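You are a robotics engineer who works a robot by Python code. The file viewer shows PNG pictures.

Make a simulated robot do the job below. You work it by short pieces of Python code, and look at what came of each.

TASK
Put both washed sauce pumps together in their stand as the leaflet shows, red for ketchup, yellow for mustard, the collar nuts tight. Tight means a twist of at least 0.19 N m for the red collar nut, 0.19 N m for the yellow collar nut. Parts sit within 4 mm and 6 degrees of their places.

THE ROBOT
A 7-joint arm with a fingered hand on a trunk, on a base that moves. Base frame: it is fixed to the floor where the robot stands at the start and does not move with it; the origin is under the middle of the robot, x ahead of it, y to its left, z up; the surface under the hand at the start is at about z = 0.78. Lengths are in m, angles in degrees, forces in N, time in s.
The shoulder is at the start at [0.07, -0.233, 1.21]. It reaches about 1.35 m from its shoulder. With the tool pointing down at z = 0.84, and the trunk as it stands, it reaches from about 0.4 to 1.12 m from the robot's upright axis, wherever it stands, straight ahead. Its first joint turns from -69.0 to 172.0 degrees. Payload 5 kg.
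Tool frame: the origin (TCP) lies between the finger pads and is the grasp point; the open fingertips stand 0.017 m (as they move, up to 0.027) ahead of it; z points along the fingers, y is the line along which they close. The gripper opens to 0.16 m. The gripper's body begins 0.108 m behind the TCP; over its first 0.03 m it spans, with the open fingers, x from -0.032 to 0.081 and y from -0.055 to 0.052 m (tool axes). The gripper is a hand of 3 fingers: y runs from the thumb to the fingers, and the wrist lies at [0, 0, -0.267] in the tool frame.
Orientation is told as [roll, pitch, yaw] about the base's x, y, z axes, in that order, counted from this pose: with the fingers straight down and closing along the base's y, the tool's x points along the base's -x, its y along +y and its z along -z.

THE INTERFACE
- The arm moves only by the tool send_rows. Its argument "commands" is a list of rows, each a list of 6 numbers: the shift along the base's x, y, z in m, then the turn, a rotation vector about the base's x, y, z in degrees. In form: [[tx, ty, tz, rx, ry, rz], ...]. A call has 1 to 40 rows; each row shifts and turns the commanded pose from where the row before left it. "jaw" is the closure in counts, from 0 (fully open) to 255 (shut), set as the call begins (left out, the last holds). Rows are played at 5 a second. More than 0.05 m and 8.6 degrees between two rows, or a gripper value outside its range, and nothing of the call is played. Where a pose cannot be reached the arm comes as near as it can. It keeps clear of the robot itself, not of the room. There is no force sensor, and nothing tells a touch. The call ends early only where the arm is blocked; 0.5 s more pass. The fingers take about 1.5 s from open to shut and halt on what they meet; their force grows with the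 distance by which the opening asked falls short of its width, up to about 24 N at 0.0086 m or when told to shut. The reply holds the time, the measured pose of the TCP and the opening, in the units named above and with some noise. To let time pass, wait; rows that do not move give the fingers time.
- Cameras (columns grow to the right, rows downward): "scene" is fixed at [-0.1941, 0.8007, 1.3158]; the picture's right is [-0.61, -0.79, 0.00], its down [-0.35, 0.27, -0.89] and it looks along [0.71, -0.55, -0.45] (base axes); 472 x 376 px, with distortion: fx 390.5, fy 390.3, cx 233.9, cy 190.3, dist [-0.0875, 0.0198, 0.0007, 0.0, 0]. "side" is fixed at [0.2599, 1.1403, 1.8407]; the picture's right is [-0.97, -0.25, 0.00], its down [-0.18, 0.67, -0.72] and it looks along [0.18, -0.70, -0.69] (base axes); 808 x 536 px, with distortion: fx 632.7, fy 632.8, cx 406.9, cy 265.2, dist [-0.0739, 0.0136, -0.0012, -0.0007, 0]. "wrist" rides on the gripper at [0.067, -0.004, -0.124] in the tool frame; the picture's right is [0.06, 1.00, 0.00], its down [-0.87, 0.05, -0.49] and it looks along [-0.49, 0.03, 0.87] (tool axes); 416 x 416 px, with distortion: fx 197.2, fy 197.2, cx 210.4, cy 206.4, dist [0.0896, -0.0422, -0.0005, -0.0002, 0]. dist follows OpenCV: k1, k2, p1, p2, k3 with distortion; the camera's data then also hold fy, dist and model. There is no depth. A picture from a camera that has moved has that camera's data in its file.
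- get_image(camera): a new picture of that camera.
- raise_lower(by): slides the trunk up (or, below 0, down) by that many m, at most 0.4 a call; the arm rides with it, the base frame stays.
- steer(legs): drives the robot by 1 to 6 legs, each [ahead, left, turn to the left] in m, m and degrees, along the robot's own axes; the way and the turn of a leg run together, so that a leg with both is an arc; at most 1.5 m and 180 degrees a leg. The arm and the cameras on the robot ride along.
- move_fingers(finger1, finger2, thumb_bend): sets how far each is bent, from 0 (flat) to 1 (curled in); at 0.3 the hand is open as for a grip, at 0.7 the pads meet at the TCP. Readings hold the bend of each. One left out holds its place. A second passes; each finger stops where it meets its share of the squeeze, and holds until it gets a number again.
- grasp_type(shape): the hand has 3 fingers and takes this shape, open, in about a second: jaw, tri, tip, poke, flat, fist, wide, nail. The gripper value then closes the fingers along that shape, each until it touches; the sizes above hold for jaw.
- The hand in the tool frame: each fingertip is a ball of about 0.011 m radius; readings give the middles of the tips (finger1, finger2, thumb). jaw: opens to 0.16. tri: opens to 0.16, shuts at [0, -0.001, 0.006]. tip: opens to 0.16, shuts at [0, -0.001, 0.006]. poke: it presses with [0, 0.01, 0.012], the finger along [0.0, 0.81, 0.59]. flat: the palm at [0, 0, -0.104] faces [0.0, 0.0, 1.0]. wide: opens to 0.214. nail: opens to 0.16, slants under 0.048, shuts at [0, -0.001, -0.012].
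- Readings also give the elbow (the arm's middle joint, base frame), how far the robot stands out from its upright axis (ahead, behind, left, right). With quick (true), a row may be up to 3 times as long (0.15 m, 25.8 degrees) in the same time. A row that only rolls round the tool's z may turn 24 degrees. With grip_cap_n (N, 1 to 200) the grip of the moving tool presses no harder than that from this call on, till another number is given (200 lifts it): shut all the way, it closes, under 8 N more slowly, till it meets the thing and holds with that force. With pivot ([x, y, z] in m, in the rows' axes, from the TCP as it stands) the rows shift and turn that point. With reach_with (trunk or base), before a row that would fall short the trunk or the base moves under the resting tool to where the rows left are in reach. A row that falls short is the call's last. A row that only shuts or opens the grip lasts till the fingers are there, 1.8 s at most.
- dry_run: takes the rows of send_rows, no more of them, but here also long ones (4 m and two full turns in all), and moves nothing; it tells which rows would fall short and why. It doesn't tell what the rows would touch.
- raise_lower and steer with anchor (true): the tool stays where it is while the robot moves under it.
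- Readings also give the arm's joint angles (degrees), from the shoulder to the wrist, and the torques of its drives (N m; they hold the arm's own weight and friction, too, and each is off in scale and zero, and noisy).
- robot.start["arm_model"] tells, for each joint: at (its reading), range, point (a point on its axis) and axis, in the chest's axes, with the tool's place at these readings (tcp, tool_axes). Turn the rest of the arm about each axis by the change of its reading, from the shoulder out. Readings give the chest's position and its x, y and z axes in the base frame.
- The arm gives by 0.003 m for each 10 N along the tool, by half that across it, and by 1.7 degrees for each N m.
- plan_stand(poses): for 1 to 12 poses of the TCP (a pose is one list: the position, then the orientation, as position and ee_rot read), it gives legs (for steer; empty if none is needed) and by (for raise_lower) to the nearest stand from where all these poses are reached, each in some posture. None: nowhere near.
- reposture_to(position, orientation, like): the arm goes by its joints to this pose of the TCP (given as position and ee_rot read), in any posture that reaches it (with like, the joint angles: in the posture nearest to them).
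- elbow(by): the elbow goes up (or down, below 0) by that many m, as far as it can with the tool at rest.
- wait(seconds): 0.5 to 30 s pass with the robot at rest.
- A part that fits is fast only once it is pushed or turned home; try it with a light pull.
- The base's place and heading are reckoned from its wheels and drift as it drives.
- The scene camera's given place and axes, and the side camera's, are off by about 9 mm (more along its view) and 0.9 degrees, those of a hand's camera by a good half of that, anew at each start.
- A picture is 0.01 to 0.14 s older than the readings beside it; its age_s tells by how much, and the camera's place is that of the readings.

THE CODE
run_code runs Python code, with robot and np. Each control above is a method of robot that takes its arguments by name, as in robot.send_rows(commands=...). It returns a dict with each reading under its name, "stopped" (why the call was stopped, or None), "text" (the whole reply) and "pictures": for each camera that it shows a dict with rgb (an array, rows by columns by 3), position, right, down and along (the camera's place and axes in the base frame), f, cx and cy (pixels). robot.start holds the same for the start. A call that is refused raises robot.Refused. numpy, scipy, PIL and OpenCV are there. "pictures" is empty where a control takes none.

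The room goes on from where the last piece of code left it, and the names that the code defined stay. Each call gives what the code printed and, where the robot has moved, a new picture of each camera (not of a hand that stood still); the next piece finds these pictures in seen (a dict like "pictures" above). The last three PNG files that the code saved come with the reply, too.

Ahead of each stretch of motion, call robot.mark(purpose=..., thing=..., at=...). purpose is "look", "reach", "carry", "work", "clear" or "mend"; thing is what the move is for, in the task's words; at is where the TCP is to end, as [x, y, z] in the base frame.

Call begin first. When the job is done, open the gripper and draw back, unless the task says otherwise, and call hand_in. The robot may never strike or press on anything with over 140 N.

Request:
begin()

```text
The code runs in /workdir/runs/start0.
t: 0.0
position: [0.6936, 0.03, 1.0632]
ee_rot: [0.0, 0.1, 0.1]
grip_width: 0.1601
shape: jaw
bend: [0.3, 0.3, 0.3]
fingertips: [[0.0157, 0.0901, 0.0069], [-0.0154, 0.0905, 0.0071], [0.0002, -0.0917, 0.0048]]
joint angles: [116.8, 18.8, -99.3, 104.6, -83.2, 24.1, 85.1]
joint torques: [47.0, 1.37, 18.17, -2.72, 0.47, 0.96, 0.78]
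elbow: [0.5573, -0.3794, 1.4499]
trunk travel left (down, up): [-0.6, 0.34]
robot x, y, heading: [-0.0009, 0.0017, -0.0]
stands out: [0.746, 0.28, 0.28, 0.458]
chest position: [0.0064, -0.004, 1.2095]
chest axes: [[1.0, 0.0, -0.0047], [0.0, 1.0, 0.0023], [0.0047, -0.0023, 1.0]]
at 0 s; pictures: scene, wrist, side
```

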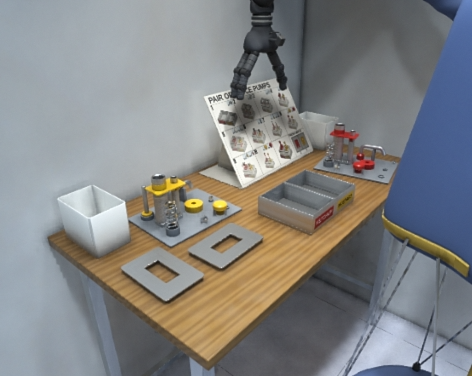

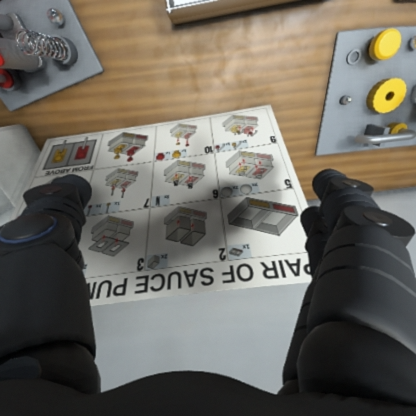

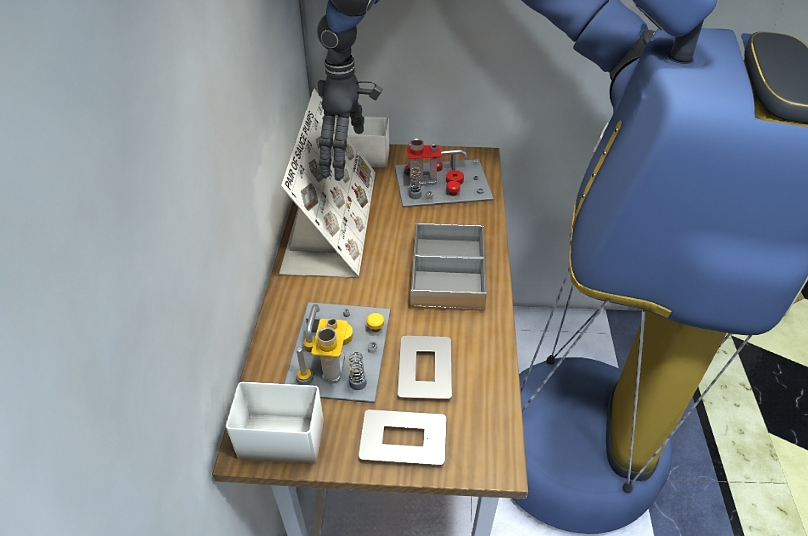

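```python
import cv2, numpy as np
from PIL import Image
print(robot.start.keys())
print(robot.start['arm_model'])
for k,v in robot.start['pictures'].items():
    print(k,{a:(b if a!='rgb' else b.shape) for a,b in v.items()})
P=robot.start['pictures']
def crop(img,x0,y0,x1,y1,s,name,rot=False):
    c=img[y0:y1,x0:x1]
    c=cv2.resize(c,None,fx=s,fy=s,interpolation=cv2.INTER_CUBIC)
    if rot: c=c[::-1,::-1]
    Image.fromarray(np.ascontiguousarray(c)).save(name)
crop(P['wrist']['rgb'],20,90,330,320,4,'a.png',True)
crop(P['scene']['rgb'],190,70,410,240,5,'b.png')
crop(P['side']['rgb'],210,100,530,480,3,'c.png')
```

```text
dict_keys(['stopped', 'text', 't', 'position', 'ee_rot', 'grip_width', 'shape', 'bend', 'fingertips', 'joint angles', 'joint torques', 'elbow', 'trunk travel left (down, up)', 'robot x, y, heading', 'stands out', 'chest position', 'chest axes', 'pictures', 'arm_model'])
{'at': [116.78, 18.79, -99.32, 104.56, -83.24, 24.14, 85.13], 'range': [[-66.0, 170.0], [-23.0, 147.0], [-147.0, 147.0], [2.0, 144.0], [-84.0, 84.0], [-115.0, 115.0], [-172.0, 172.0]], 'point': [[0.0643, -0.1424, 0.0012], [0.0643, -0.2304, 0.0014], [0.2064, -0.2845, 0.0741], [0.5512, -0.3755, 0.2435], [0.642, 0.0394, 0.2125], [0.6811, 0.0358, 0.1269], [0.6816, 0.0356, 0.0719]], 'axis': [[0.0, -1.0, 0.0023], [0.4548, -0.0021, -0.8906], [0.8431, -0.3211, 0.4313], [-0.4023, 0.1554, 0.9022], [0.9057, -0.0761, 0.417], [0.0852, 0.9964, -0.0032], [0.0084, -0.004, -1.0]], 'slides': [False, False, False, False, False, False, False], 'tcp': [0.6834, 0.0347, -0.1398], 'tool_axes': [[-1.0, 0.0002, -0.0084], [0.0002, 1.0, -0.004], [0.0084, -0.004, -1.0]]}
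scene {'position': array([-0.1941,  0.8007,  1.3158]), 'right': array([-0.6112, -0.7915,  0.    ]), 'down': array([-0.354 ,  0.2734, -0.8944]), 'along': array([ 0.7079, -0.5467, -0.4473]), 'f': 390.5, 'cx': 233.9, 'cy': 190.3, 'fy': 390.3, 'dist': array([-0.0875,  0.0198,  0.0007,  0.    ,  0.    ]), 'model': 'radial', 'age_s': 0.08, 'rgb': (376, 472, 3)}
wrist {'position': array([0.626 , 0.0256, 1.1872]), 'right': array([-0.0633,  0.998 ,  0.0015]), 'down': array([0.8693, 0.0544, 0.4913]), 'along': array([ 0.4902,  0.0323, -0.871 ]), 'f': 197.2, 'cx': 210.4, 'cy': 206.4, 'fy': 197.2, 'dist': array([ 0.0896, -0.0422, -0.0005, -0.0002,  0.    ]), 'model': 'radial', 'age_s': 0.073, 'rgb': (416, 416, 3)}
side {'position': array([0.2599, 1.1403, 1.8407]), 'right': array([-0.9674, -0.2532,  0.    ]), 'down': array([-0.1757,  0.6715, -0.7199]), 'along': array([ 0.1822, -0.6964, -0.6941]), 'f': 632.7, 'cx': 406.9, 'cy': 265.2, 'fy': 632.8, 'dist': array([-0.0739,  0.0136, -0.0012, -0.0007,  0.    ]), 'model': 'radial', 'age_s': 0.086, 'rgb': (536, 808, 3)}
at 0 s; pictures: a.png, b.png, c.png
```

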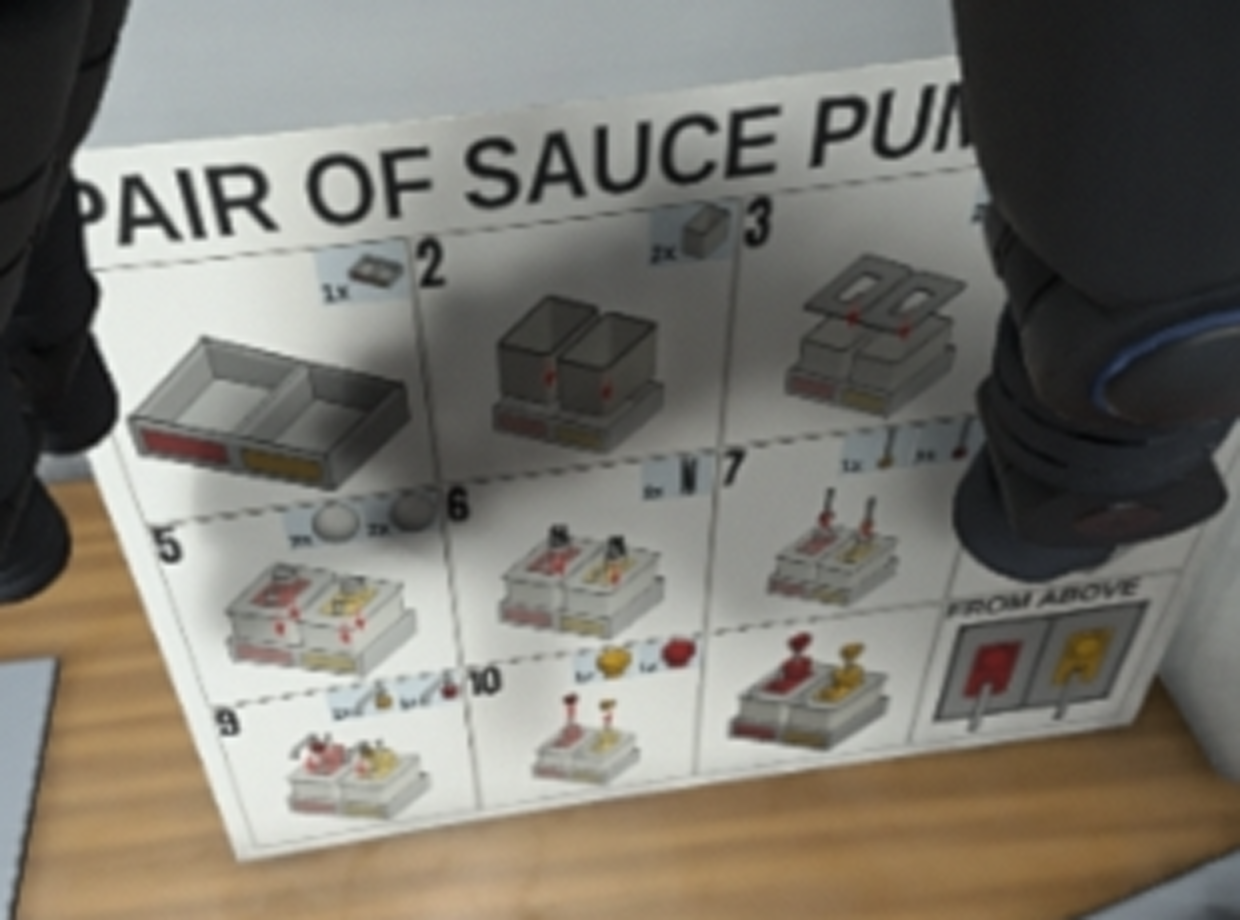

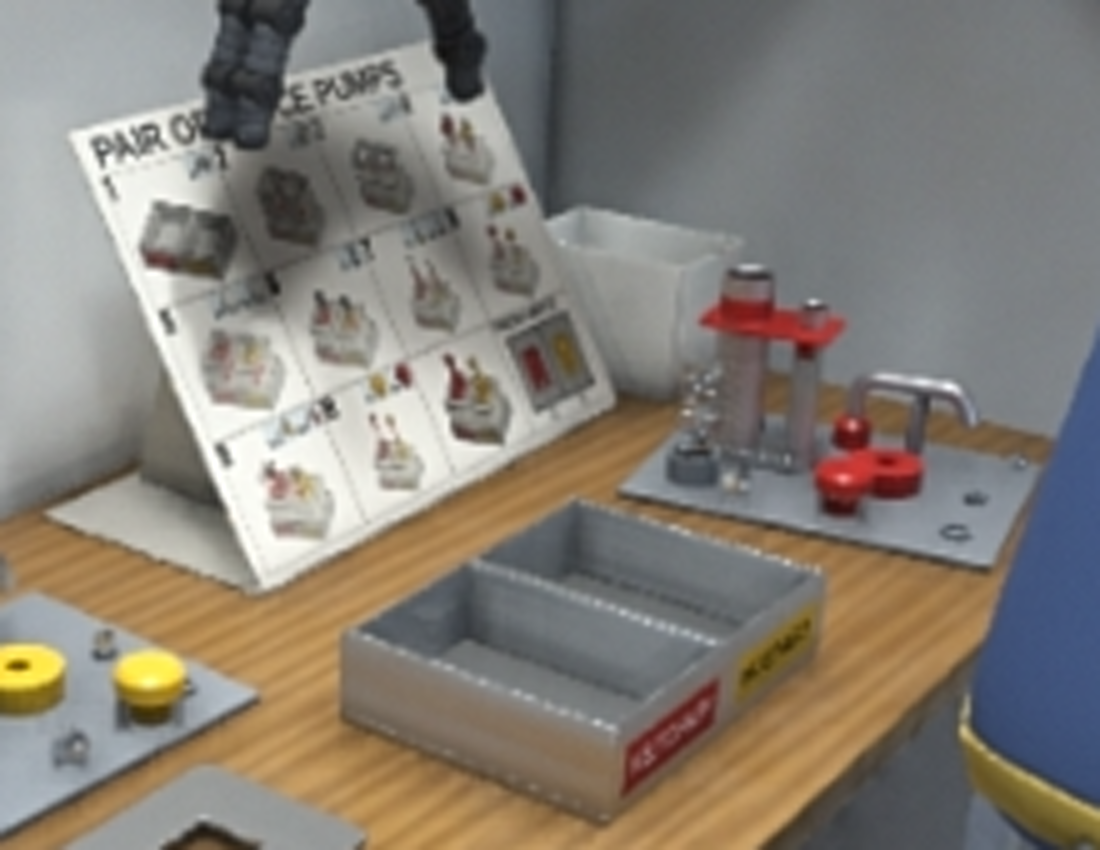

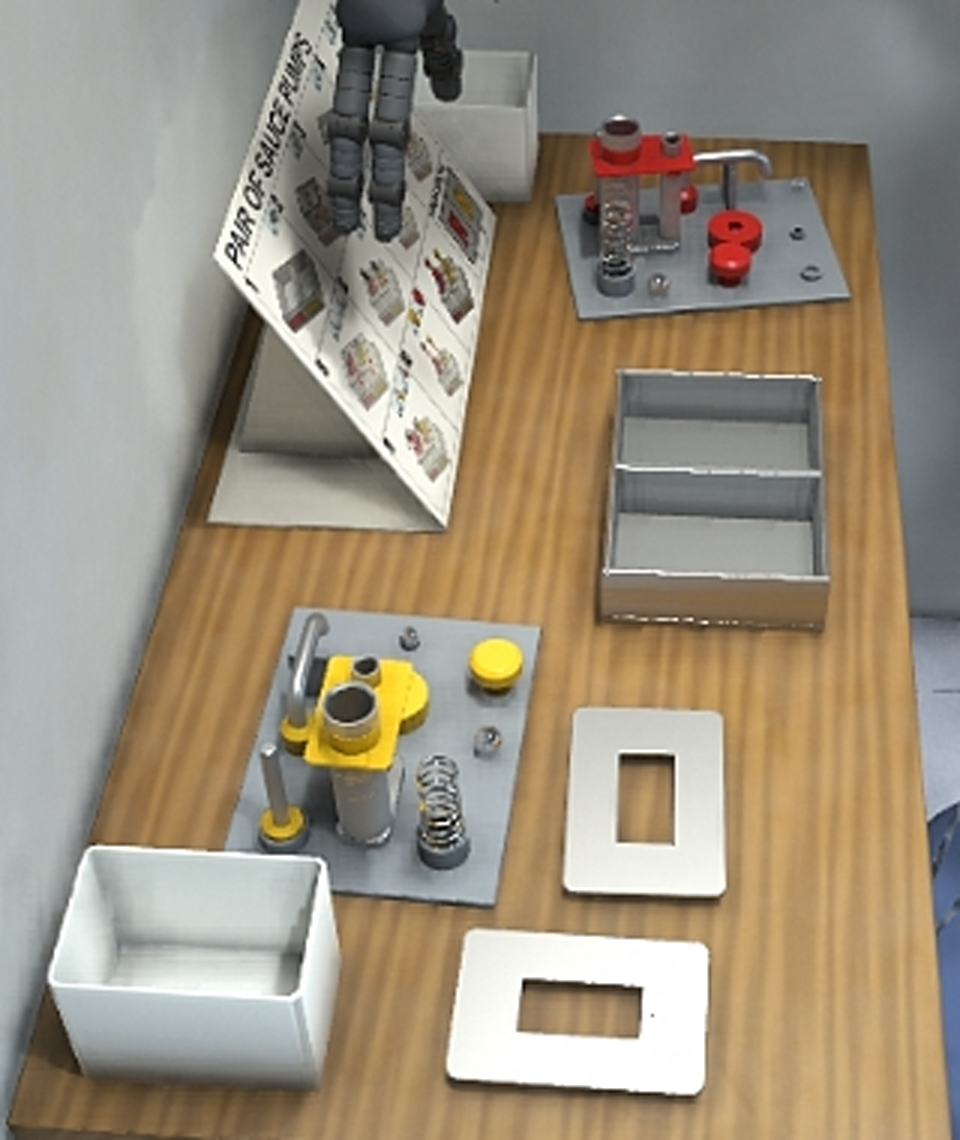

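```python
import time
def grab(cam,n=8):
    ims=[];d=None
    for i in range(n):
        r=robot.get_image(camera=cam)
        d=r['pictures'][cam]
        ims.append(d['rgb'].astype(np.float32))
    d=dict(d); d['rgb']=np.clip(np.mean(ims,0)+0.5,0,255).astype(np.uint8); d['ims']=ims
    return d
S0=grab('scene',10);D0=grab('side',10);W0=grab('wrist',10)
print(np.std(S0['ims'],0).mean(),np.std(D0['ims'],0).mean(),np.std(W0['ims'],0).mean())
def Kof(c): return np.array([[c['f'],0,c['cx']],[0,c['fy'],c['cy']],[0,0,1.]])
def Rof(c): return np.array([c['right'],c['down'],c['along']],float)
def proj(c,p):
    p=np.atleast_2d(np.array(p,float))
    q=(p-np.array(c['position']))@Rof(c).T
    uv,_=cv2.projectPoints(q,np.zeros(3),np.zeros(3),Kof(c),np.array(c['dist'],float))
    return uv.reshape(-1,2)
def ray(c,uv):
    n=cv2.undistortPointsIter(np.array(uv,float).reshape(-1,1,2),Kof(c),np.array(c['dist'],float),None,None,(3,50,1e-9)).reshape(-1,2)
    d=np.c_[n,np.ones(len(n))]@Rof(c)
    return d/np.linalg.norm(d,axis=1,keepdims=True)
def onz(c,uv,z):
    d=ray(c,uv);o=np.array(c['position'])
    return o+d*((z-o[2])/d[:,2])[:,None]
def tri(obs):
    A=np.zeros((3,3));b=np.zeros(3)
    for c,uv in obs:
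        d=ray(c,uv)[0];M=np.eye(3)-np.outer(d,d);A+=M;b+=M@np.array(c['position'])
    p=np.linalg.solve(A,b)
    return p,[np.round(proj(c,p)[0]-uv,1) for c,uv in obs]
def zoom(c,x0,y0,x1,y1,s,name,grid=10,pts=None,rot=False):
    img=c['rgb'] if isinstance(c,dict) else c
    z=cv2.resize(img[y0:y1,x0:x1],None,fx=s,fy=s,interpolation=cv2.INTER_CUBIC).copy()
    if pts is not None:
        for u,v in pts:
            cv2.circle(z,(int(round((u-x0+.5)*s-.5)),int(round((v-y0+.5)*s-.5))),2,(0,255,0),-1)
    if grid:
        for u in range((x0//grid+1)*grid,x1,grid):
            X=int((u-x0+.5)*s); cv2.line(z,(X,0),(X,8),(0,255,255),1); cv2.line(z,(X,z.shape[0]-8),(X,z.shape[0]),(0,255,255),1)
            cv2.putText(z,str(u),(X-12,20),0,0.38,(0,255,255),1)
        for v in range((y0//grid+1)*grid,y1,grid):
            Y=int((v-y0+.5)*s); cv2.line(z,(0,Y),(8,Y),(0,255,255),1); cv2.line(z,(z.shape[1]-8,Y),(z.shape[1],Y),(0,255,255),1)
            cv2.putText(z,str(v),(10,Y+4),0,0.38,(0,255,255),1)
    if rot: z=z[::-1,::-1]
    if name: Image.fromarray(np.ascontiguousarray(z)).save(name)
    return z
zoom(D0,275,290,400,410,8,'a.png')
zoom(D0,385,125,505,215,9,'b.png')
zoom(S0,120,160,250,260,8,'c.png')
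```

```text
0.7483342 0.74171716 4.7953744
at 0 s; pictures: a.png, b.png, c.png
```

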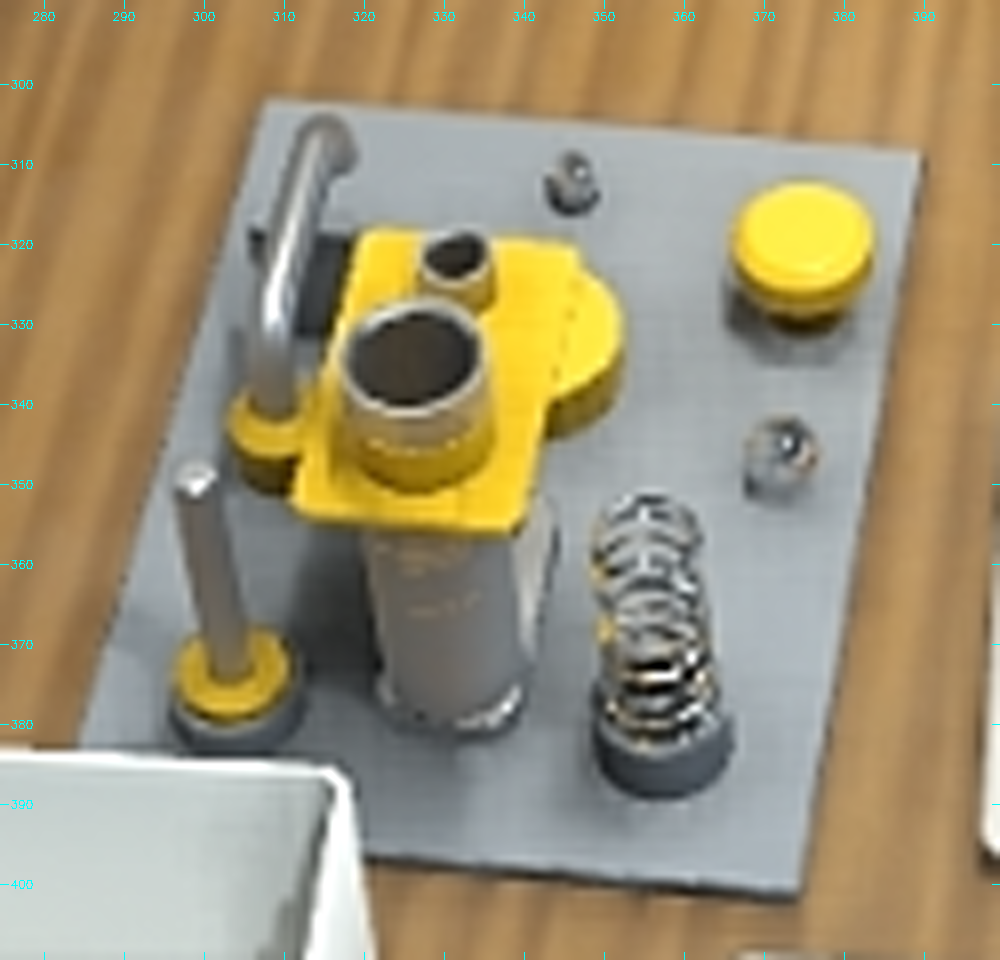

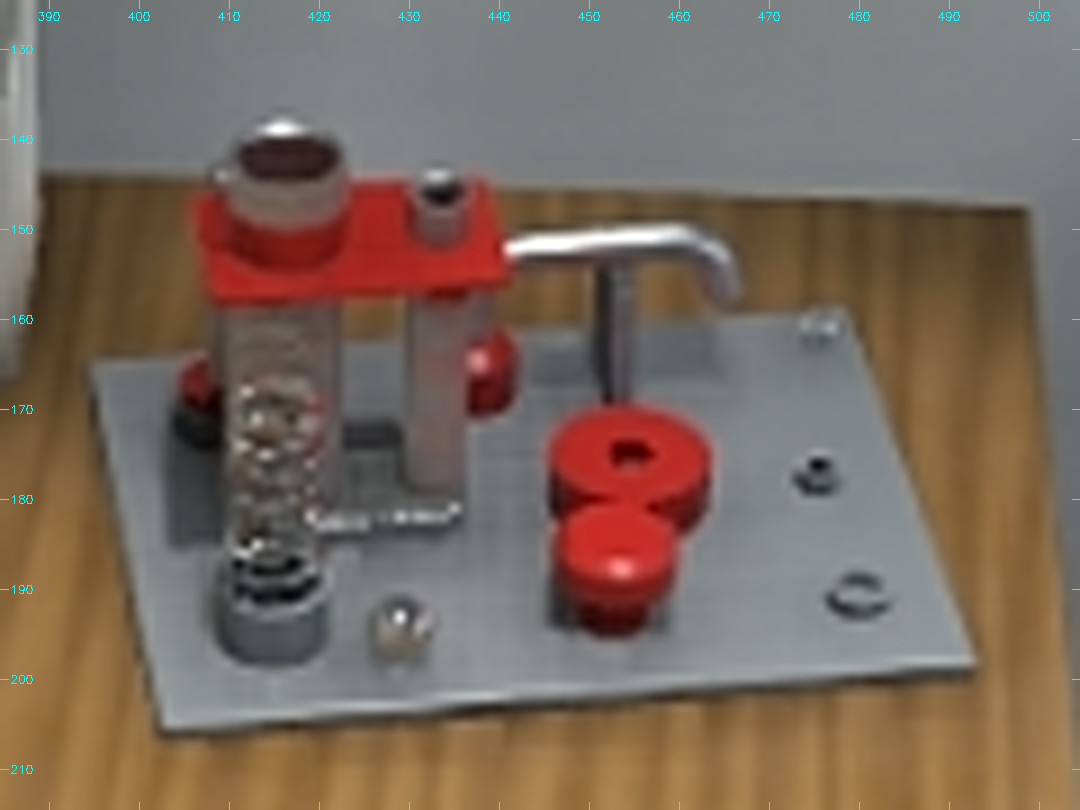

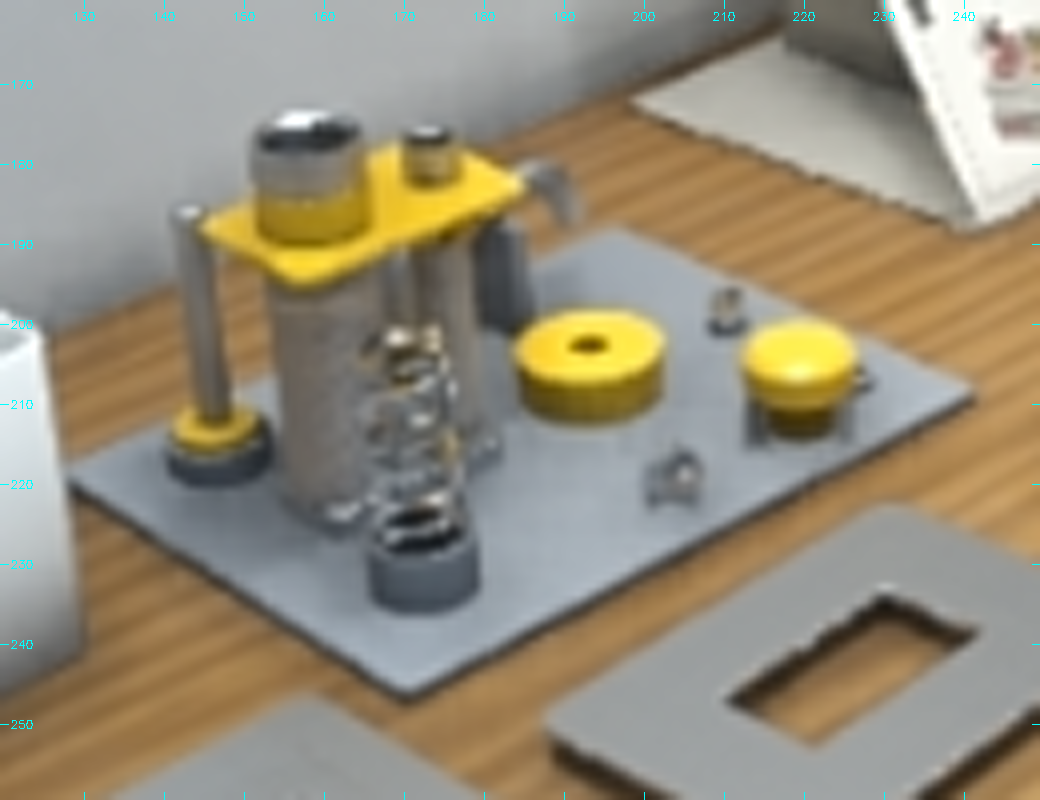

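```python
zoom(D0,215,320,470,480,5,'a.png')
zoom(S0,45,170,275,310,5,'b.png')
zoom(W0,0,0,416,416,3,'c.png',grid=20)
```

```text
at 0 s; pictures: a.png, b.png, c.png
```

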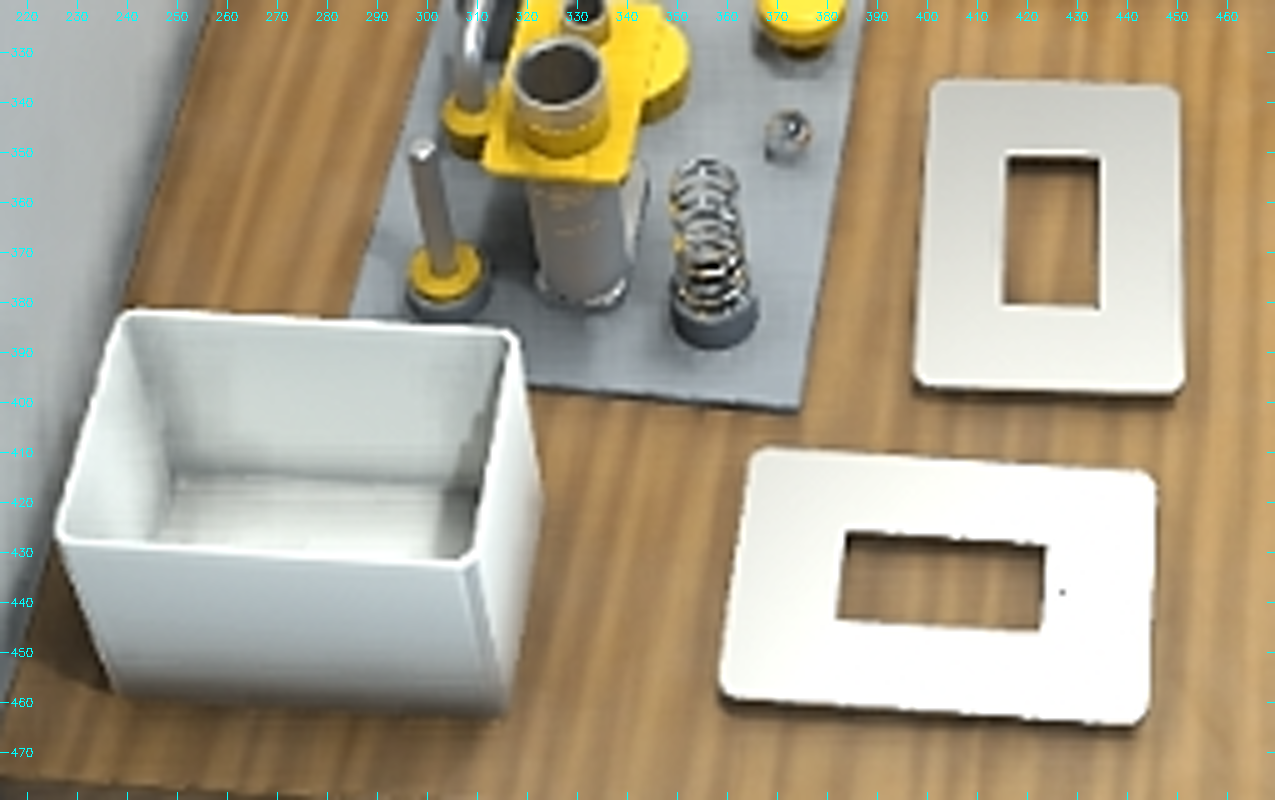

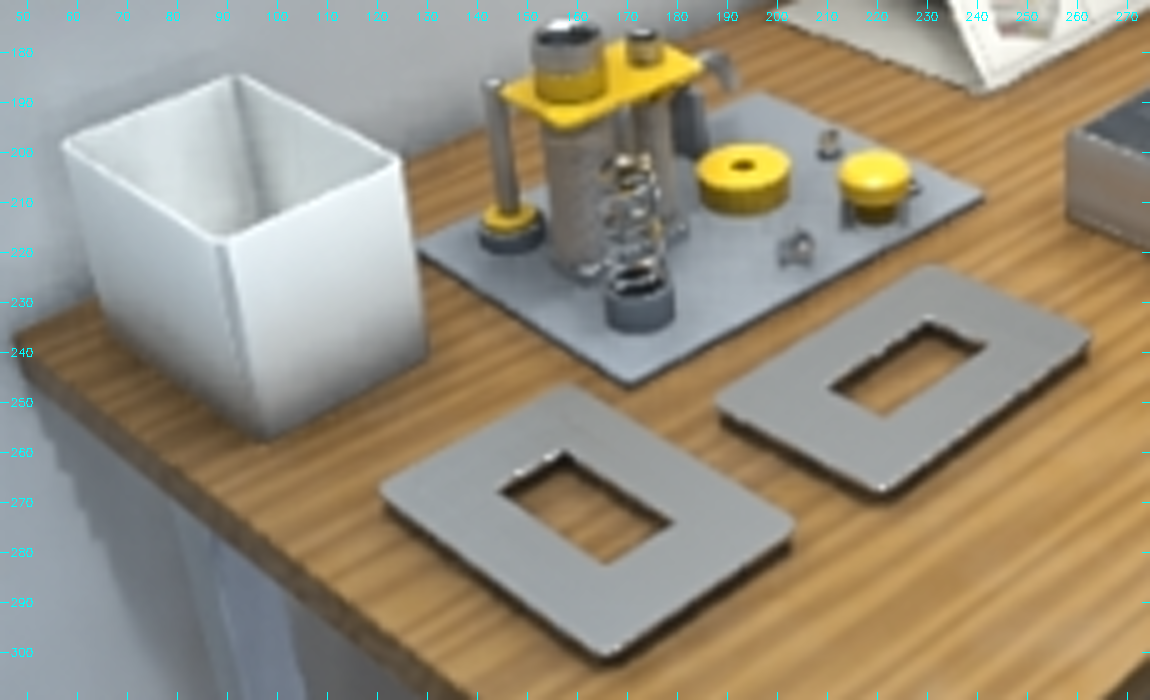

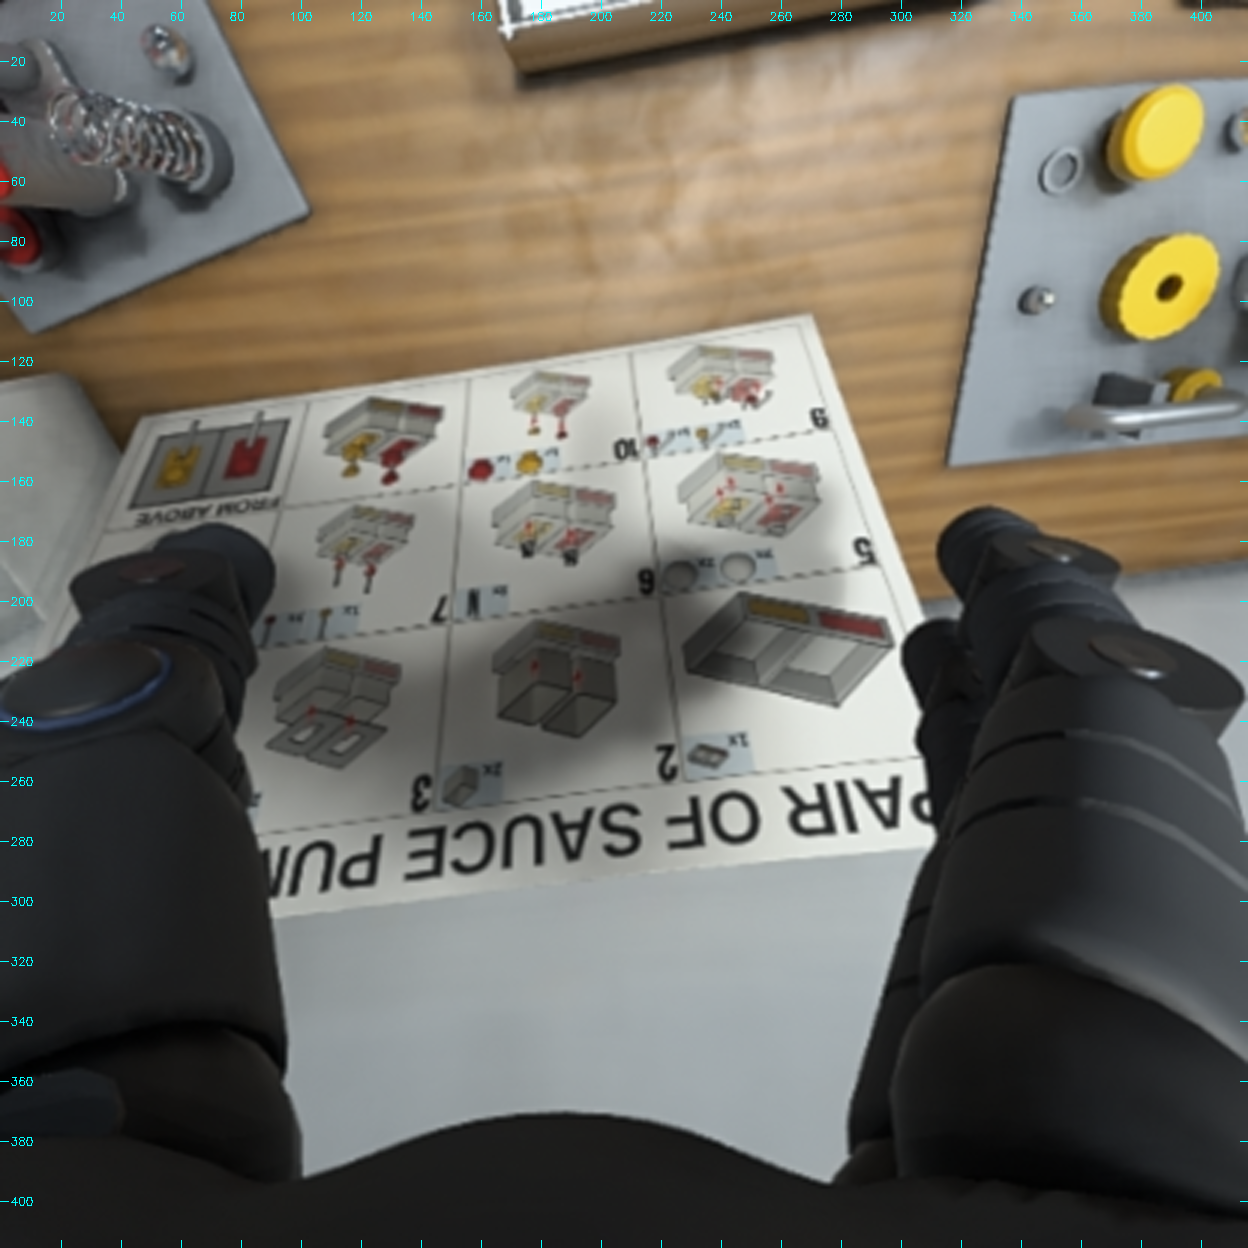

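```python
zoom(D0,340,105,510,320,5,'a.png')
zoom(S0,245,100,410,245,7,'b.png')
zoom(W0,25,95,315,310,4,'c.png',grid=0,rot=True)
```

```text
at 0 s; pictures: a.png, b.png, c.png
```

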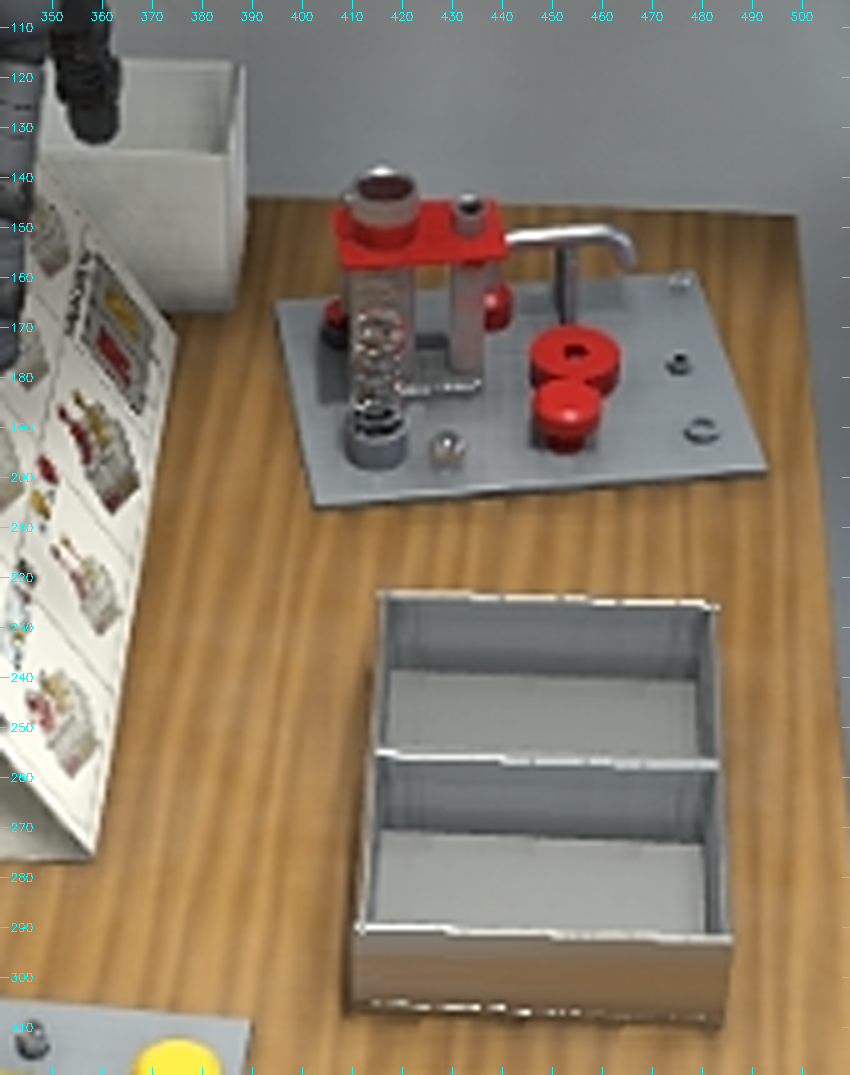

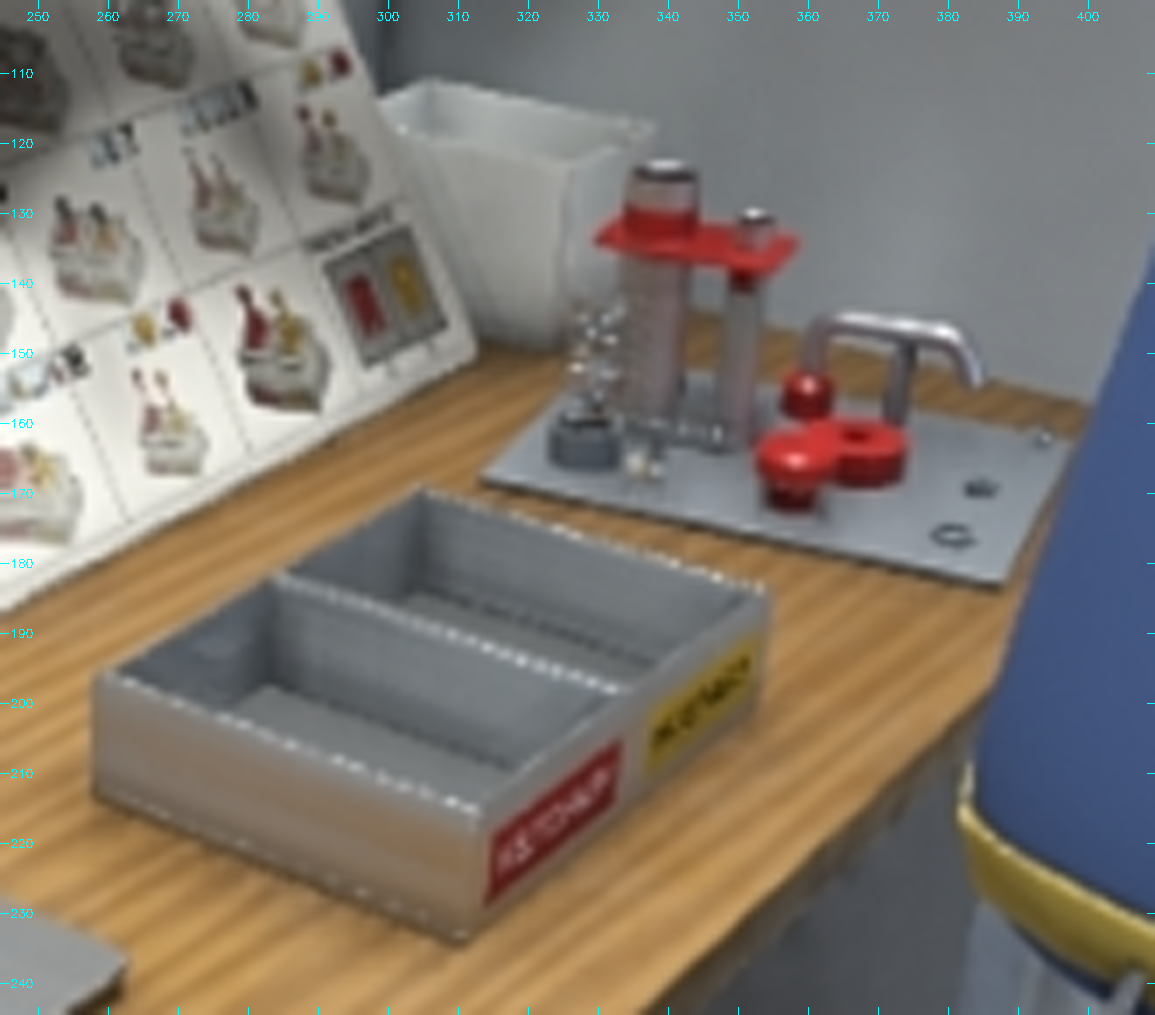

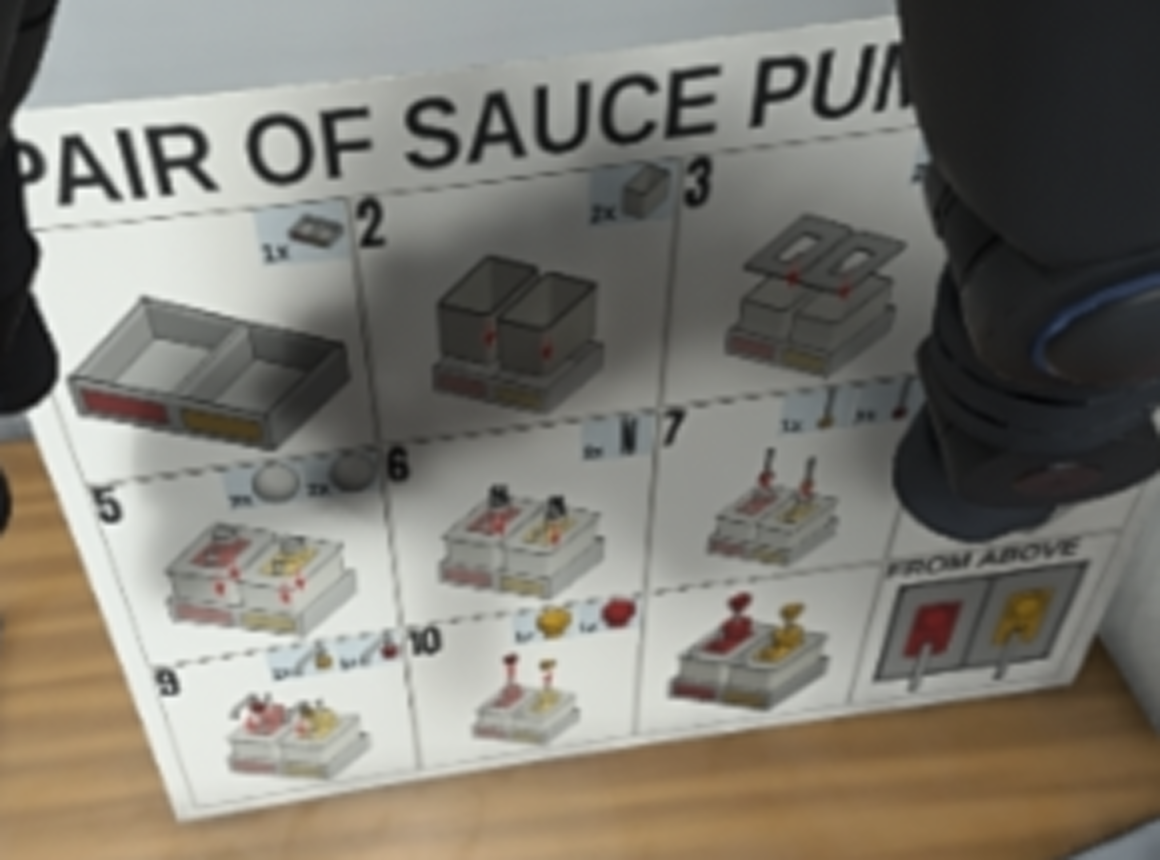

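```python
from scipy.optimize import least_squares
from scipy.spatial.transform import Rotation as Rot
OBS={
'ytA':[('D',(389.5,308.5)),('S',(241.3,208.8)),('W0',(337.5,32.5))],
'ytB':[('D',(374.5,401)),('S',(170.5,246.3))],
'ytC':[('D',(307.7,302)),('S',(196.5,188)),('W0',(315.8,154.5))],
'rtA':[('D',(402.5,205.3)),('S',(313.5,168)),('W0',(103,70.5))],
'rtB':[('D',(492.8,198)),('S',(387.8,182.5))],
'rtC':[('D',(394.7,164.7)),('W0',(11.5,110.5))],
'st1':[('D',(410.7,290)),('S',(258,195.7))],
'st2':[('D',(485.8,292.2)),('S',(313,216))],
'st3':[('D',(483,226)),('S',(354.5,184))],
'st4':[('D',(415.3,223)),('S',(304.5,169)),('W0',(168,11))],
'lf1':[('D',(358.3,275.7)),('S',(242,187)),('W0',(270,104.5))],
'lf2':[('D',(375.2,172)),('S',(313,150)),('W0',(47,138.5))],
'l1a':[('D',(415.8,350.5)),('S',(230.2,233.3))],
'l1b':[('D',(434.8,351)),('S',(242,238.6))],
'l1c':[('D',(434.8,381.3)),('S',(221.2,253))],
'l1d':[('D',(415,380.6)),('S',(210,247))],
'l2a':[('D',(383.8,426)),('S',(157.5,259.7))],
'l2b':[('D',(423.8,428.2)),('S',(179.7,274))],
'l2c':[('D',(422.6,445.7)),('S',(165.6,282.5))],
'l2d':[('D',(381.7,443.3)),('S',(144,267.8))],
'ycyl':[('D',(326,333.7)),('S',(157.8,176.3))],
'yout':[('D',(331.3,321.8)),('S',(173,176.3))],
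'yrod':[('D',(299,349.3)),('S',(143,186))],
'ynut':[('S',(193.3,202.6)),('W0',(389,95.3))],
'yknob':[('D',(375,318.5)),('S',(219.5,203)),('W0',(389.5,42))],
'ybs':[('D',(346,311.5)),('S',(210.7,197.5)),('W0',(347,99.3))],
'ybl':[('D',(372.3,346)),('S',(204.3,218.5))],
'rcyl':[('D',(416.5,141.8)),('S',(339.3,123.8))],
'rout':[('D',(433.3,145.2)),('S',(352.5,130.5))],
'rnut':[('D',(454.6,174.8)),('S',(367,161.7))],
'rknob':[('D',(453,184.5)),('S',(358.3,164))],
'rbl':[('D',(429,194)),('S',(336.3,165.3)),('W0',(54.5,15.5))],
'rbs':[('D',(475.3,177)),('S',(384.7,168.8))],
'rq':[('D',(475.7,161)),('S',(393.7,162))],
'rring':[('D',(480,190.7)),('S',(380.6,176))],
'j1a':[('D',(239.5,381.7)),('S',(92,184.5))],
'j1b':[('D',(317.3,386)),('S',(124.5,201.2))],
'j1c':[('D',(308.8,431.8)),('S',(89.8,218))],
'j1d':[('D',(226.5,427)),('S',(57.5,198.5))],
'j2b':[('D',(388,117.2)),('S',(338,117.5))],
'j2c':[('D',(385,135.3)),('S',(326,122.5))],
}
CAM={'D':D0,'S':S0,'W0':W0}
def adj(c,x):
    c=dict(c);R=Rof(c)
    R2=Rot.from_rotvec(x[3:6]).as_matrix()@R   # in camera axes
    c['position']=np.array(c['position'])+x[:3]@R
    c['right'],c['down'],c['along']=R2
    return c
def camx(n,X):
    return adj(CAM[n],X[0:6] if n=='D' else X[6:12] if n=='S' else X[12:18])
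def BA(OBS,extra=None,X0=None,verbose=True):
    names=list(OBS)
    P0=np.array([tri([(CAM[n],uv) for n,uv in OBS[k]])[0] for k in names])
    bycam={}
    for i,k in enumerate(names):
        for n,uv in OBS[k]: bycam.setdefault(n,[]).append((i,uv))
    sig=np.r_[[.007,.007,.012],[.012]*3,[.007,.007,.012],[.012]*3,[.004]*3,[.007]*3]
    def res(x):
        X=x[:18];Pt=x[18:].reshape(-1,3);r=[X/sig]
        for n,l in bycam.items():
            c=camx(n,X);r.append(((proj(c,Pt[[i for i,_ in l]])-np.array([uv for _,uv in l]))/0.5).ravel())
        if extra: r.append(np.array(extra(dict(zip(names,Pt)),X)))
        return np.concatenate(r)
    s=least_squares(res,np.r_[np.zeros(18),P0.ravel()],loss='soft_l1',f_scale=2,x_scale=0.01)
    X=s.x[:18];Pt=dict(zip(names,s.x[18:].reshape(-1,3)))
    if verbose:
        print('cost',s.cost);print(np.round(X.reshape(3,6)*np.r_[[1000]*3,[57.3]*3],2))
        for k in names: print(k,np.round(Pt[k],4),[ (n,tuple(np.round(proj(camx(n,X),Pt[k])[0]-uv,1).tolist())) for n,uv in OBS[k]])
    return X,Pt
def ex(P,X):
    r=[]
    for g in (['ytA','ytB','ytC','rtA','rtB','rtC'],['st1','st2','st3','st4'],['l1a','l1b','l1c','l1d','l2a','l2b','l2c','l2d'],['ycyl','rcyl'],['ynut','rnut']):
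        z=np.array([P[k][2] for k in g if k in P]);r+=list((z-z.mean())/0.0004)
    return r
X,PT=BA(OBS,ex)
```

```text
cost 13.466470935454634
[[ 1.2  -3.01  2.92 -0.1  -0.01  0.32]
 [ 1.5   2.64 -3.69  0.27  0.47 -0.4 ]
 [ 0.84  1.01  0.44  0.14  0.11 -0.38]]
ytA [0.5406 0.2173 0.782 ] [('D', (-0.3, 0.3)), ('S', (-0.0, -0.5)), ('W0', (-0.1, -0.2))]
ytB [0.5009 0.4621 0.782 ] [('D', (-0.1, 0.1)), ('S', (0.2, 0.1))]
ytC [0.7252 0.2462 0.782 ] [('D', (0.2, 0.1)), ('S', (0.1, -0.0)), ('W0', (0.0, 0.2))]
rtA [ 0.6094 -0.1504  0.7819] [('D', (-0.1, 0.2)), ('S', (-0.4, -0.5)), ('W0', (-0.1, -0.1))]
rtB [ 0.3805 -0.2469  0.782 ] [('D', (-0.0, -0.1)), ('S', (-0.0, 0.2))]
rtC [ 0.6802 -0.3242  0.782 ] [('D', (-0.2, 0.6)), ('W0', (-0.2, 0.0))]
st1 [0.4971 0.1945 0.8318] [('D', (-0.1, 0.1)), ('S', (0.1, 0.0))]
st2 [0.3348 0.1581 0.8317] [('D', (0.1, 0.2)), ('S', (0.0, -0.4))]
st3 [ 0.3801 -0.0645  0.8318] [('D', (0.0, -0.2)), ('S', (-0.1, 0.3))]
st4 [ 0.5429 -0.0317  0.8318] [('D', (0.5, -0.1)), ('S', (-0.1, 0.0)), ('W0', (0.0, 0.1))]
lf1 [0.6408 0.1353 0.7831] [('D', (-0.2, -0.2)), ('S', (-0.0, 0.2)), ('W0', (0.0, -0.1))]
lf2 [ 0.7256 -0.2788  0.7808] [('D', (-0.2, 0.1)), ('S', (0.2, -0.1)), ('W0', (0.0, -0.1))]
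l1a [0.4516 0.3228 0.7889] [('D', (0.1, 0.1)), ('S', (-0.1, -0.3))]
l1b [0.4134 0.3145 0.789 ] [('D', (-0.3, 0.3)), ('S', (0.5, 0.0))]
l1c [0.3959 0.3894 0.789 ] [('D', (-0.3, -0.1)), ('S', (0.2, 0.5))]
l1d [0.4339 0.3966 0.7888] [('D', (0.4, -0.5)), ('S', (-0.7, 0.1))]
l2a [0.4653 0.5154 0.7889] [('D', (0.1, -0.1)), ('S', (-0.2, -0.1))]
l2b [0.3909 0.5011 0.7889] [('D', (-0.1, 0.2)), ('S', (0.2, -0.0))]
l2c [0.3843 0.5381 0.789 ] [('D', (-0.3, 0.2)), ('S', (0.3, 0.1))]
l2d [0.4584 0.5522 0.7888] [('D', (0.3, -0.0)), ('S', (-0.3, -0.4))]
ycyl [0.6022 0.4284 0.9188] [('D', (0.0, -0.0)), ('S', (-0.0, -0.1))]
yout [0.6086 0.3842 0.9028] [('D', (0.1, -0.2)), ('S', (-0.2, 0.2))]
yrod [0.6543 0.4479 0.8782] [('D', (0.0, -0.0)), ('S', (-0.0, 0.0))]
ynut [0.6193 0.3224 0.8018] [('S', (0.2, 0.1)), ('W0', (0.1, 0.1))]
yknob [0.5533 0.281  0.8151] [('D', (0.1, 0.0)), ('S', (0.1, 0.0)), ('W0', (0.0, 0.1))]
ybs [0.6279 0.2604 0.794 ] [('D', (-0.0, -0.1)), ('S', (-0.2, -0.0)), ('W0', (-0.1, -0.1))]
ybl [0.5429 0.3381 0.7931] [('D', (0.0, -0.0)), ('S', (-0.0, 0.0))]
rcyl [ 0.5991 -0.2547  0.9188] [('D', (-0.0, -0.1)), ('S', (-0.0, 0.2))]
rout [ 0.5577 -0.2757  0.9021] [('D', (0.0, -0.0)), ('S', (-0.0, 0.0))]
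rnut [ 0.4983 -0.2971  0.8018] [('D', (0.0, -0.1)), ('S', (-0.1, 0.1))]
rknob [ 0.4911 -0.2373  0.812 ] [('D', (-0.1, 0.1)), ('S', (0.1, -0.1))]
rbl [ 0.548  -0.1985  0.7983] [('D', (0.1, -0.3)), ('S', (0.6, -0.1)), ('W0', (0.3, 0.1))]
rbs [ 0.443  -0.3227  0.7873] [('D', (0.1, -0.1)), ('S', (-0.1, 0.1))]
rq [ 0.4558 -0.3983  0.7887] [('D', (0.0, -0.0)), ('S', (-0.0, 0.0))]
rring [ 0.4192 -0.2641  0.7862] [('D', (0.0, -0.0)), ('S', (-0.0, 0.0))]
j1a [0.7279 0.5545 0.8873] [('D', (-0.0, 0.1)), ('S', (0.1, -0.1))]
j1b [0.586  0.5264 0.8893] [('D', (0.0, -0.0)), ('S', (-0.0, 0.0))]
j1c [0.5682 0.6166 0.8848] [('D', (0.1, -0.3)), ('S', (-0.3, 0.3))]
j1d [0.7091 0.6472 0.8853] [('D', (-0.0, 0.1)), ('S', (0.1, -0.1))]
j2b [ 0.7222 -0.4061  0.8866] [('D', (-0.1, 0.1)), ('S', (0.1, -0.1))]
j2c [ 0.7026 -0.3105  0.888 ] [('D', (0.1, -0.1)), ('S', (-0.2, 0.2))]
at 0 s; pictures: none, as the robot has not moved
```

```python
Dc=camx('D',X);Sc=camx('S',X);Wc=camx('W0',X)
th=np.radians(11.6);Rp=np.array([[np.cos(th),np.sin(th),0],[-np.sin(th),np.cos(th),0],[0,0,1]])
def pr(p): return np.round(np.array(p)@Rp.T,4)
for nm,d,s in [('tablecorner',(213,476.5),(47.5,236.5)),('leaf top',(281,186),(203.7,96)),('leaf foot',(279,273.5),(198.5,172)),('table front',(528,492),(207,362))]:
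    p,e=tri([(Dc,d),(Sc,s)]);print(nm,p.round(4),pr(p),e)
for k in ['j1a','j1b','j1c','j1d','j2b','j2c','lf1','lf2','st1','st2','st3','st4','l1a','l1b','l1c','l1d','l2a','l2b','l2c','l2d']: print(k,pr(PT[k]))
def ortho(c,z,x0,x1,y0,y1,res=0.001,R=Rp):
    xs=np.arange(x1,x0,-res);ys=np.arange(y1,y0,-res)
    XX,YY=np.meshgrid(xs,ys,indexing='ij')
    Pp=np.stack([XX,YY,np.full_like(XX,z)],-1).reshape(-1,3)@R
    q=(Pp-np.array(c['position']))@Rof(c).T
    xn=q[:,0]/q[:,2];yn=q[:,1]/q[:,2];r2=xn**2+yn**2;k1,k2,p1,p2,k3=c['dist']
    f=1+k1*r2+k2*r2**2
    u=c['f']*(xn*f+2*p1*xn*yn+p2*(r2+2*xn**2))+c['cx'];v=c['fy']*(yn*f+p1*(r2+2*yn**2)+2*p2*xn*yn)+c['cy']
    bad=(q[:,2]<=0)|(r2>2.6);u[bad]=-10
    im=cv2.remap(c['rgb'],u.reshape(XX.shape).astype(np.float32),v.reshape(XX.shape).astype(np.float32),cv2.INTER_CUBIC)
    g=0.1 if x1-x0>0.35 else 0.02 if x1-x0>0.12 else 0.01
    for x in np.arange(np.ceil(x0/g)*g,x1,g):
        Y=int(round((x1-x)/res));cv2.line(im,(0,Y),(8,Y),(0,255,255),1);cv2.line(im,(im.shape[1]-8,Y),(im.shape[1],Y),(0,255,255),1);cv2.putText(im,'%.2f'%x,(10,Y+4),0,0.38,(0,255,255),1)
    for y in np.arange(np.ceil(y0/g)*g,y1,g):
        U=int(round((y1-y)/res));cv2.line(im,(U,0),(U,8),(0,255,255),1);cv2.line(im,(U,im.shape[0]-8),(U,im.shape[0]),(0,255,255),1);cv2.putText(im,'%.2f'%y,(U-14,20),0,0.38,(0,255,255),1)
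    return im
def sv(im,n): Image.fromarray(np.ascontiguousarray(im)).save(n)
sv(ortho(Dc,0.78,0.25,0.9,-0.65,0.62),'a.png')
zoom(S0,200,0,340,130,7,'b.png')
zoom(D0,270,0,410,200,5,'c.png')
```

```text
tablecorner [0.7392 0.6899 0.7751] [0.8628 0.5272 0.7751] [array([ 0.3, -1.3]), array([-0.7,  0.7])]
leaf top [0.7875 0.1662 1.0413] [0.8048 0.0045 1.0413] [array([ 0.3, -0.5]), array([-0.3,  0.3])]
leaf foot [0.8272 0.174  0.7793] [0.8453 0.0041 0.7793] [array([ 0.1, -0.2]), array([-0.1,  0.1])]
table front [0.1804 0.5741 0.7755] [0.2922 0.5261 0.7755] [array([-0. ,  0.7]), array([ 0.5, -0.6])]
j1a [0.8245 0.3968 0.8873]
j1b [0.6799 0.3978 0.8893]
j1c [0.6806 0.4897 0.8848]
j1d [0.8248 0.4914 0.8853]
j2b [ 0.6257 -0.543   0.8866]
j2c [ 0.6258 -0.4455  0.888 ]
lf1 [0.6549 0.0037 0.7831]
lf2 [ 0.6547 -0.419   0.7808]
st1 [0.5261 0.0906 0.8318]
st2 [0.3597 0.0875 0.8317]
st3 [ 0.3594 -0.1396  0.8318]
st4 [ 0.5254 -0.1403  0.8318]
l1a [0.5073 0.2254 0.7889]
l1b [0.4682 0.225  0.789 ]
l1c [0.4661 0.3018 0.789 ]
l1d [0.5048 0.3013 0.7888]
l2a [0.5595 0.4113 0.7889]
l2b [0.4837 0.4122 0.7889]
l2c [0.4847 0.4498 0.789 ]
l2d [0.56   0.4487 0.7888]
at 0 s; pictures: a.png, b.png, c.png
```

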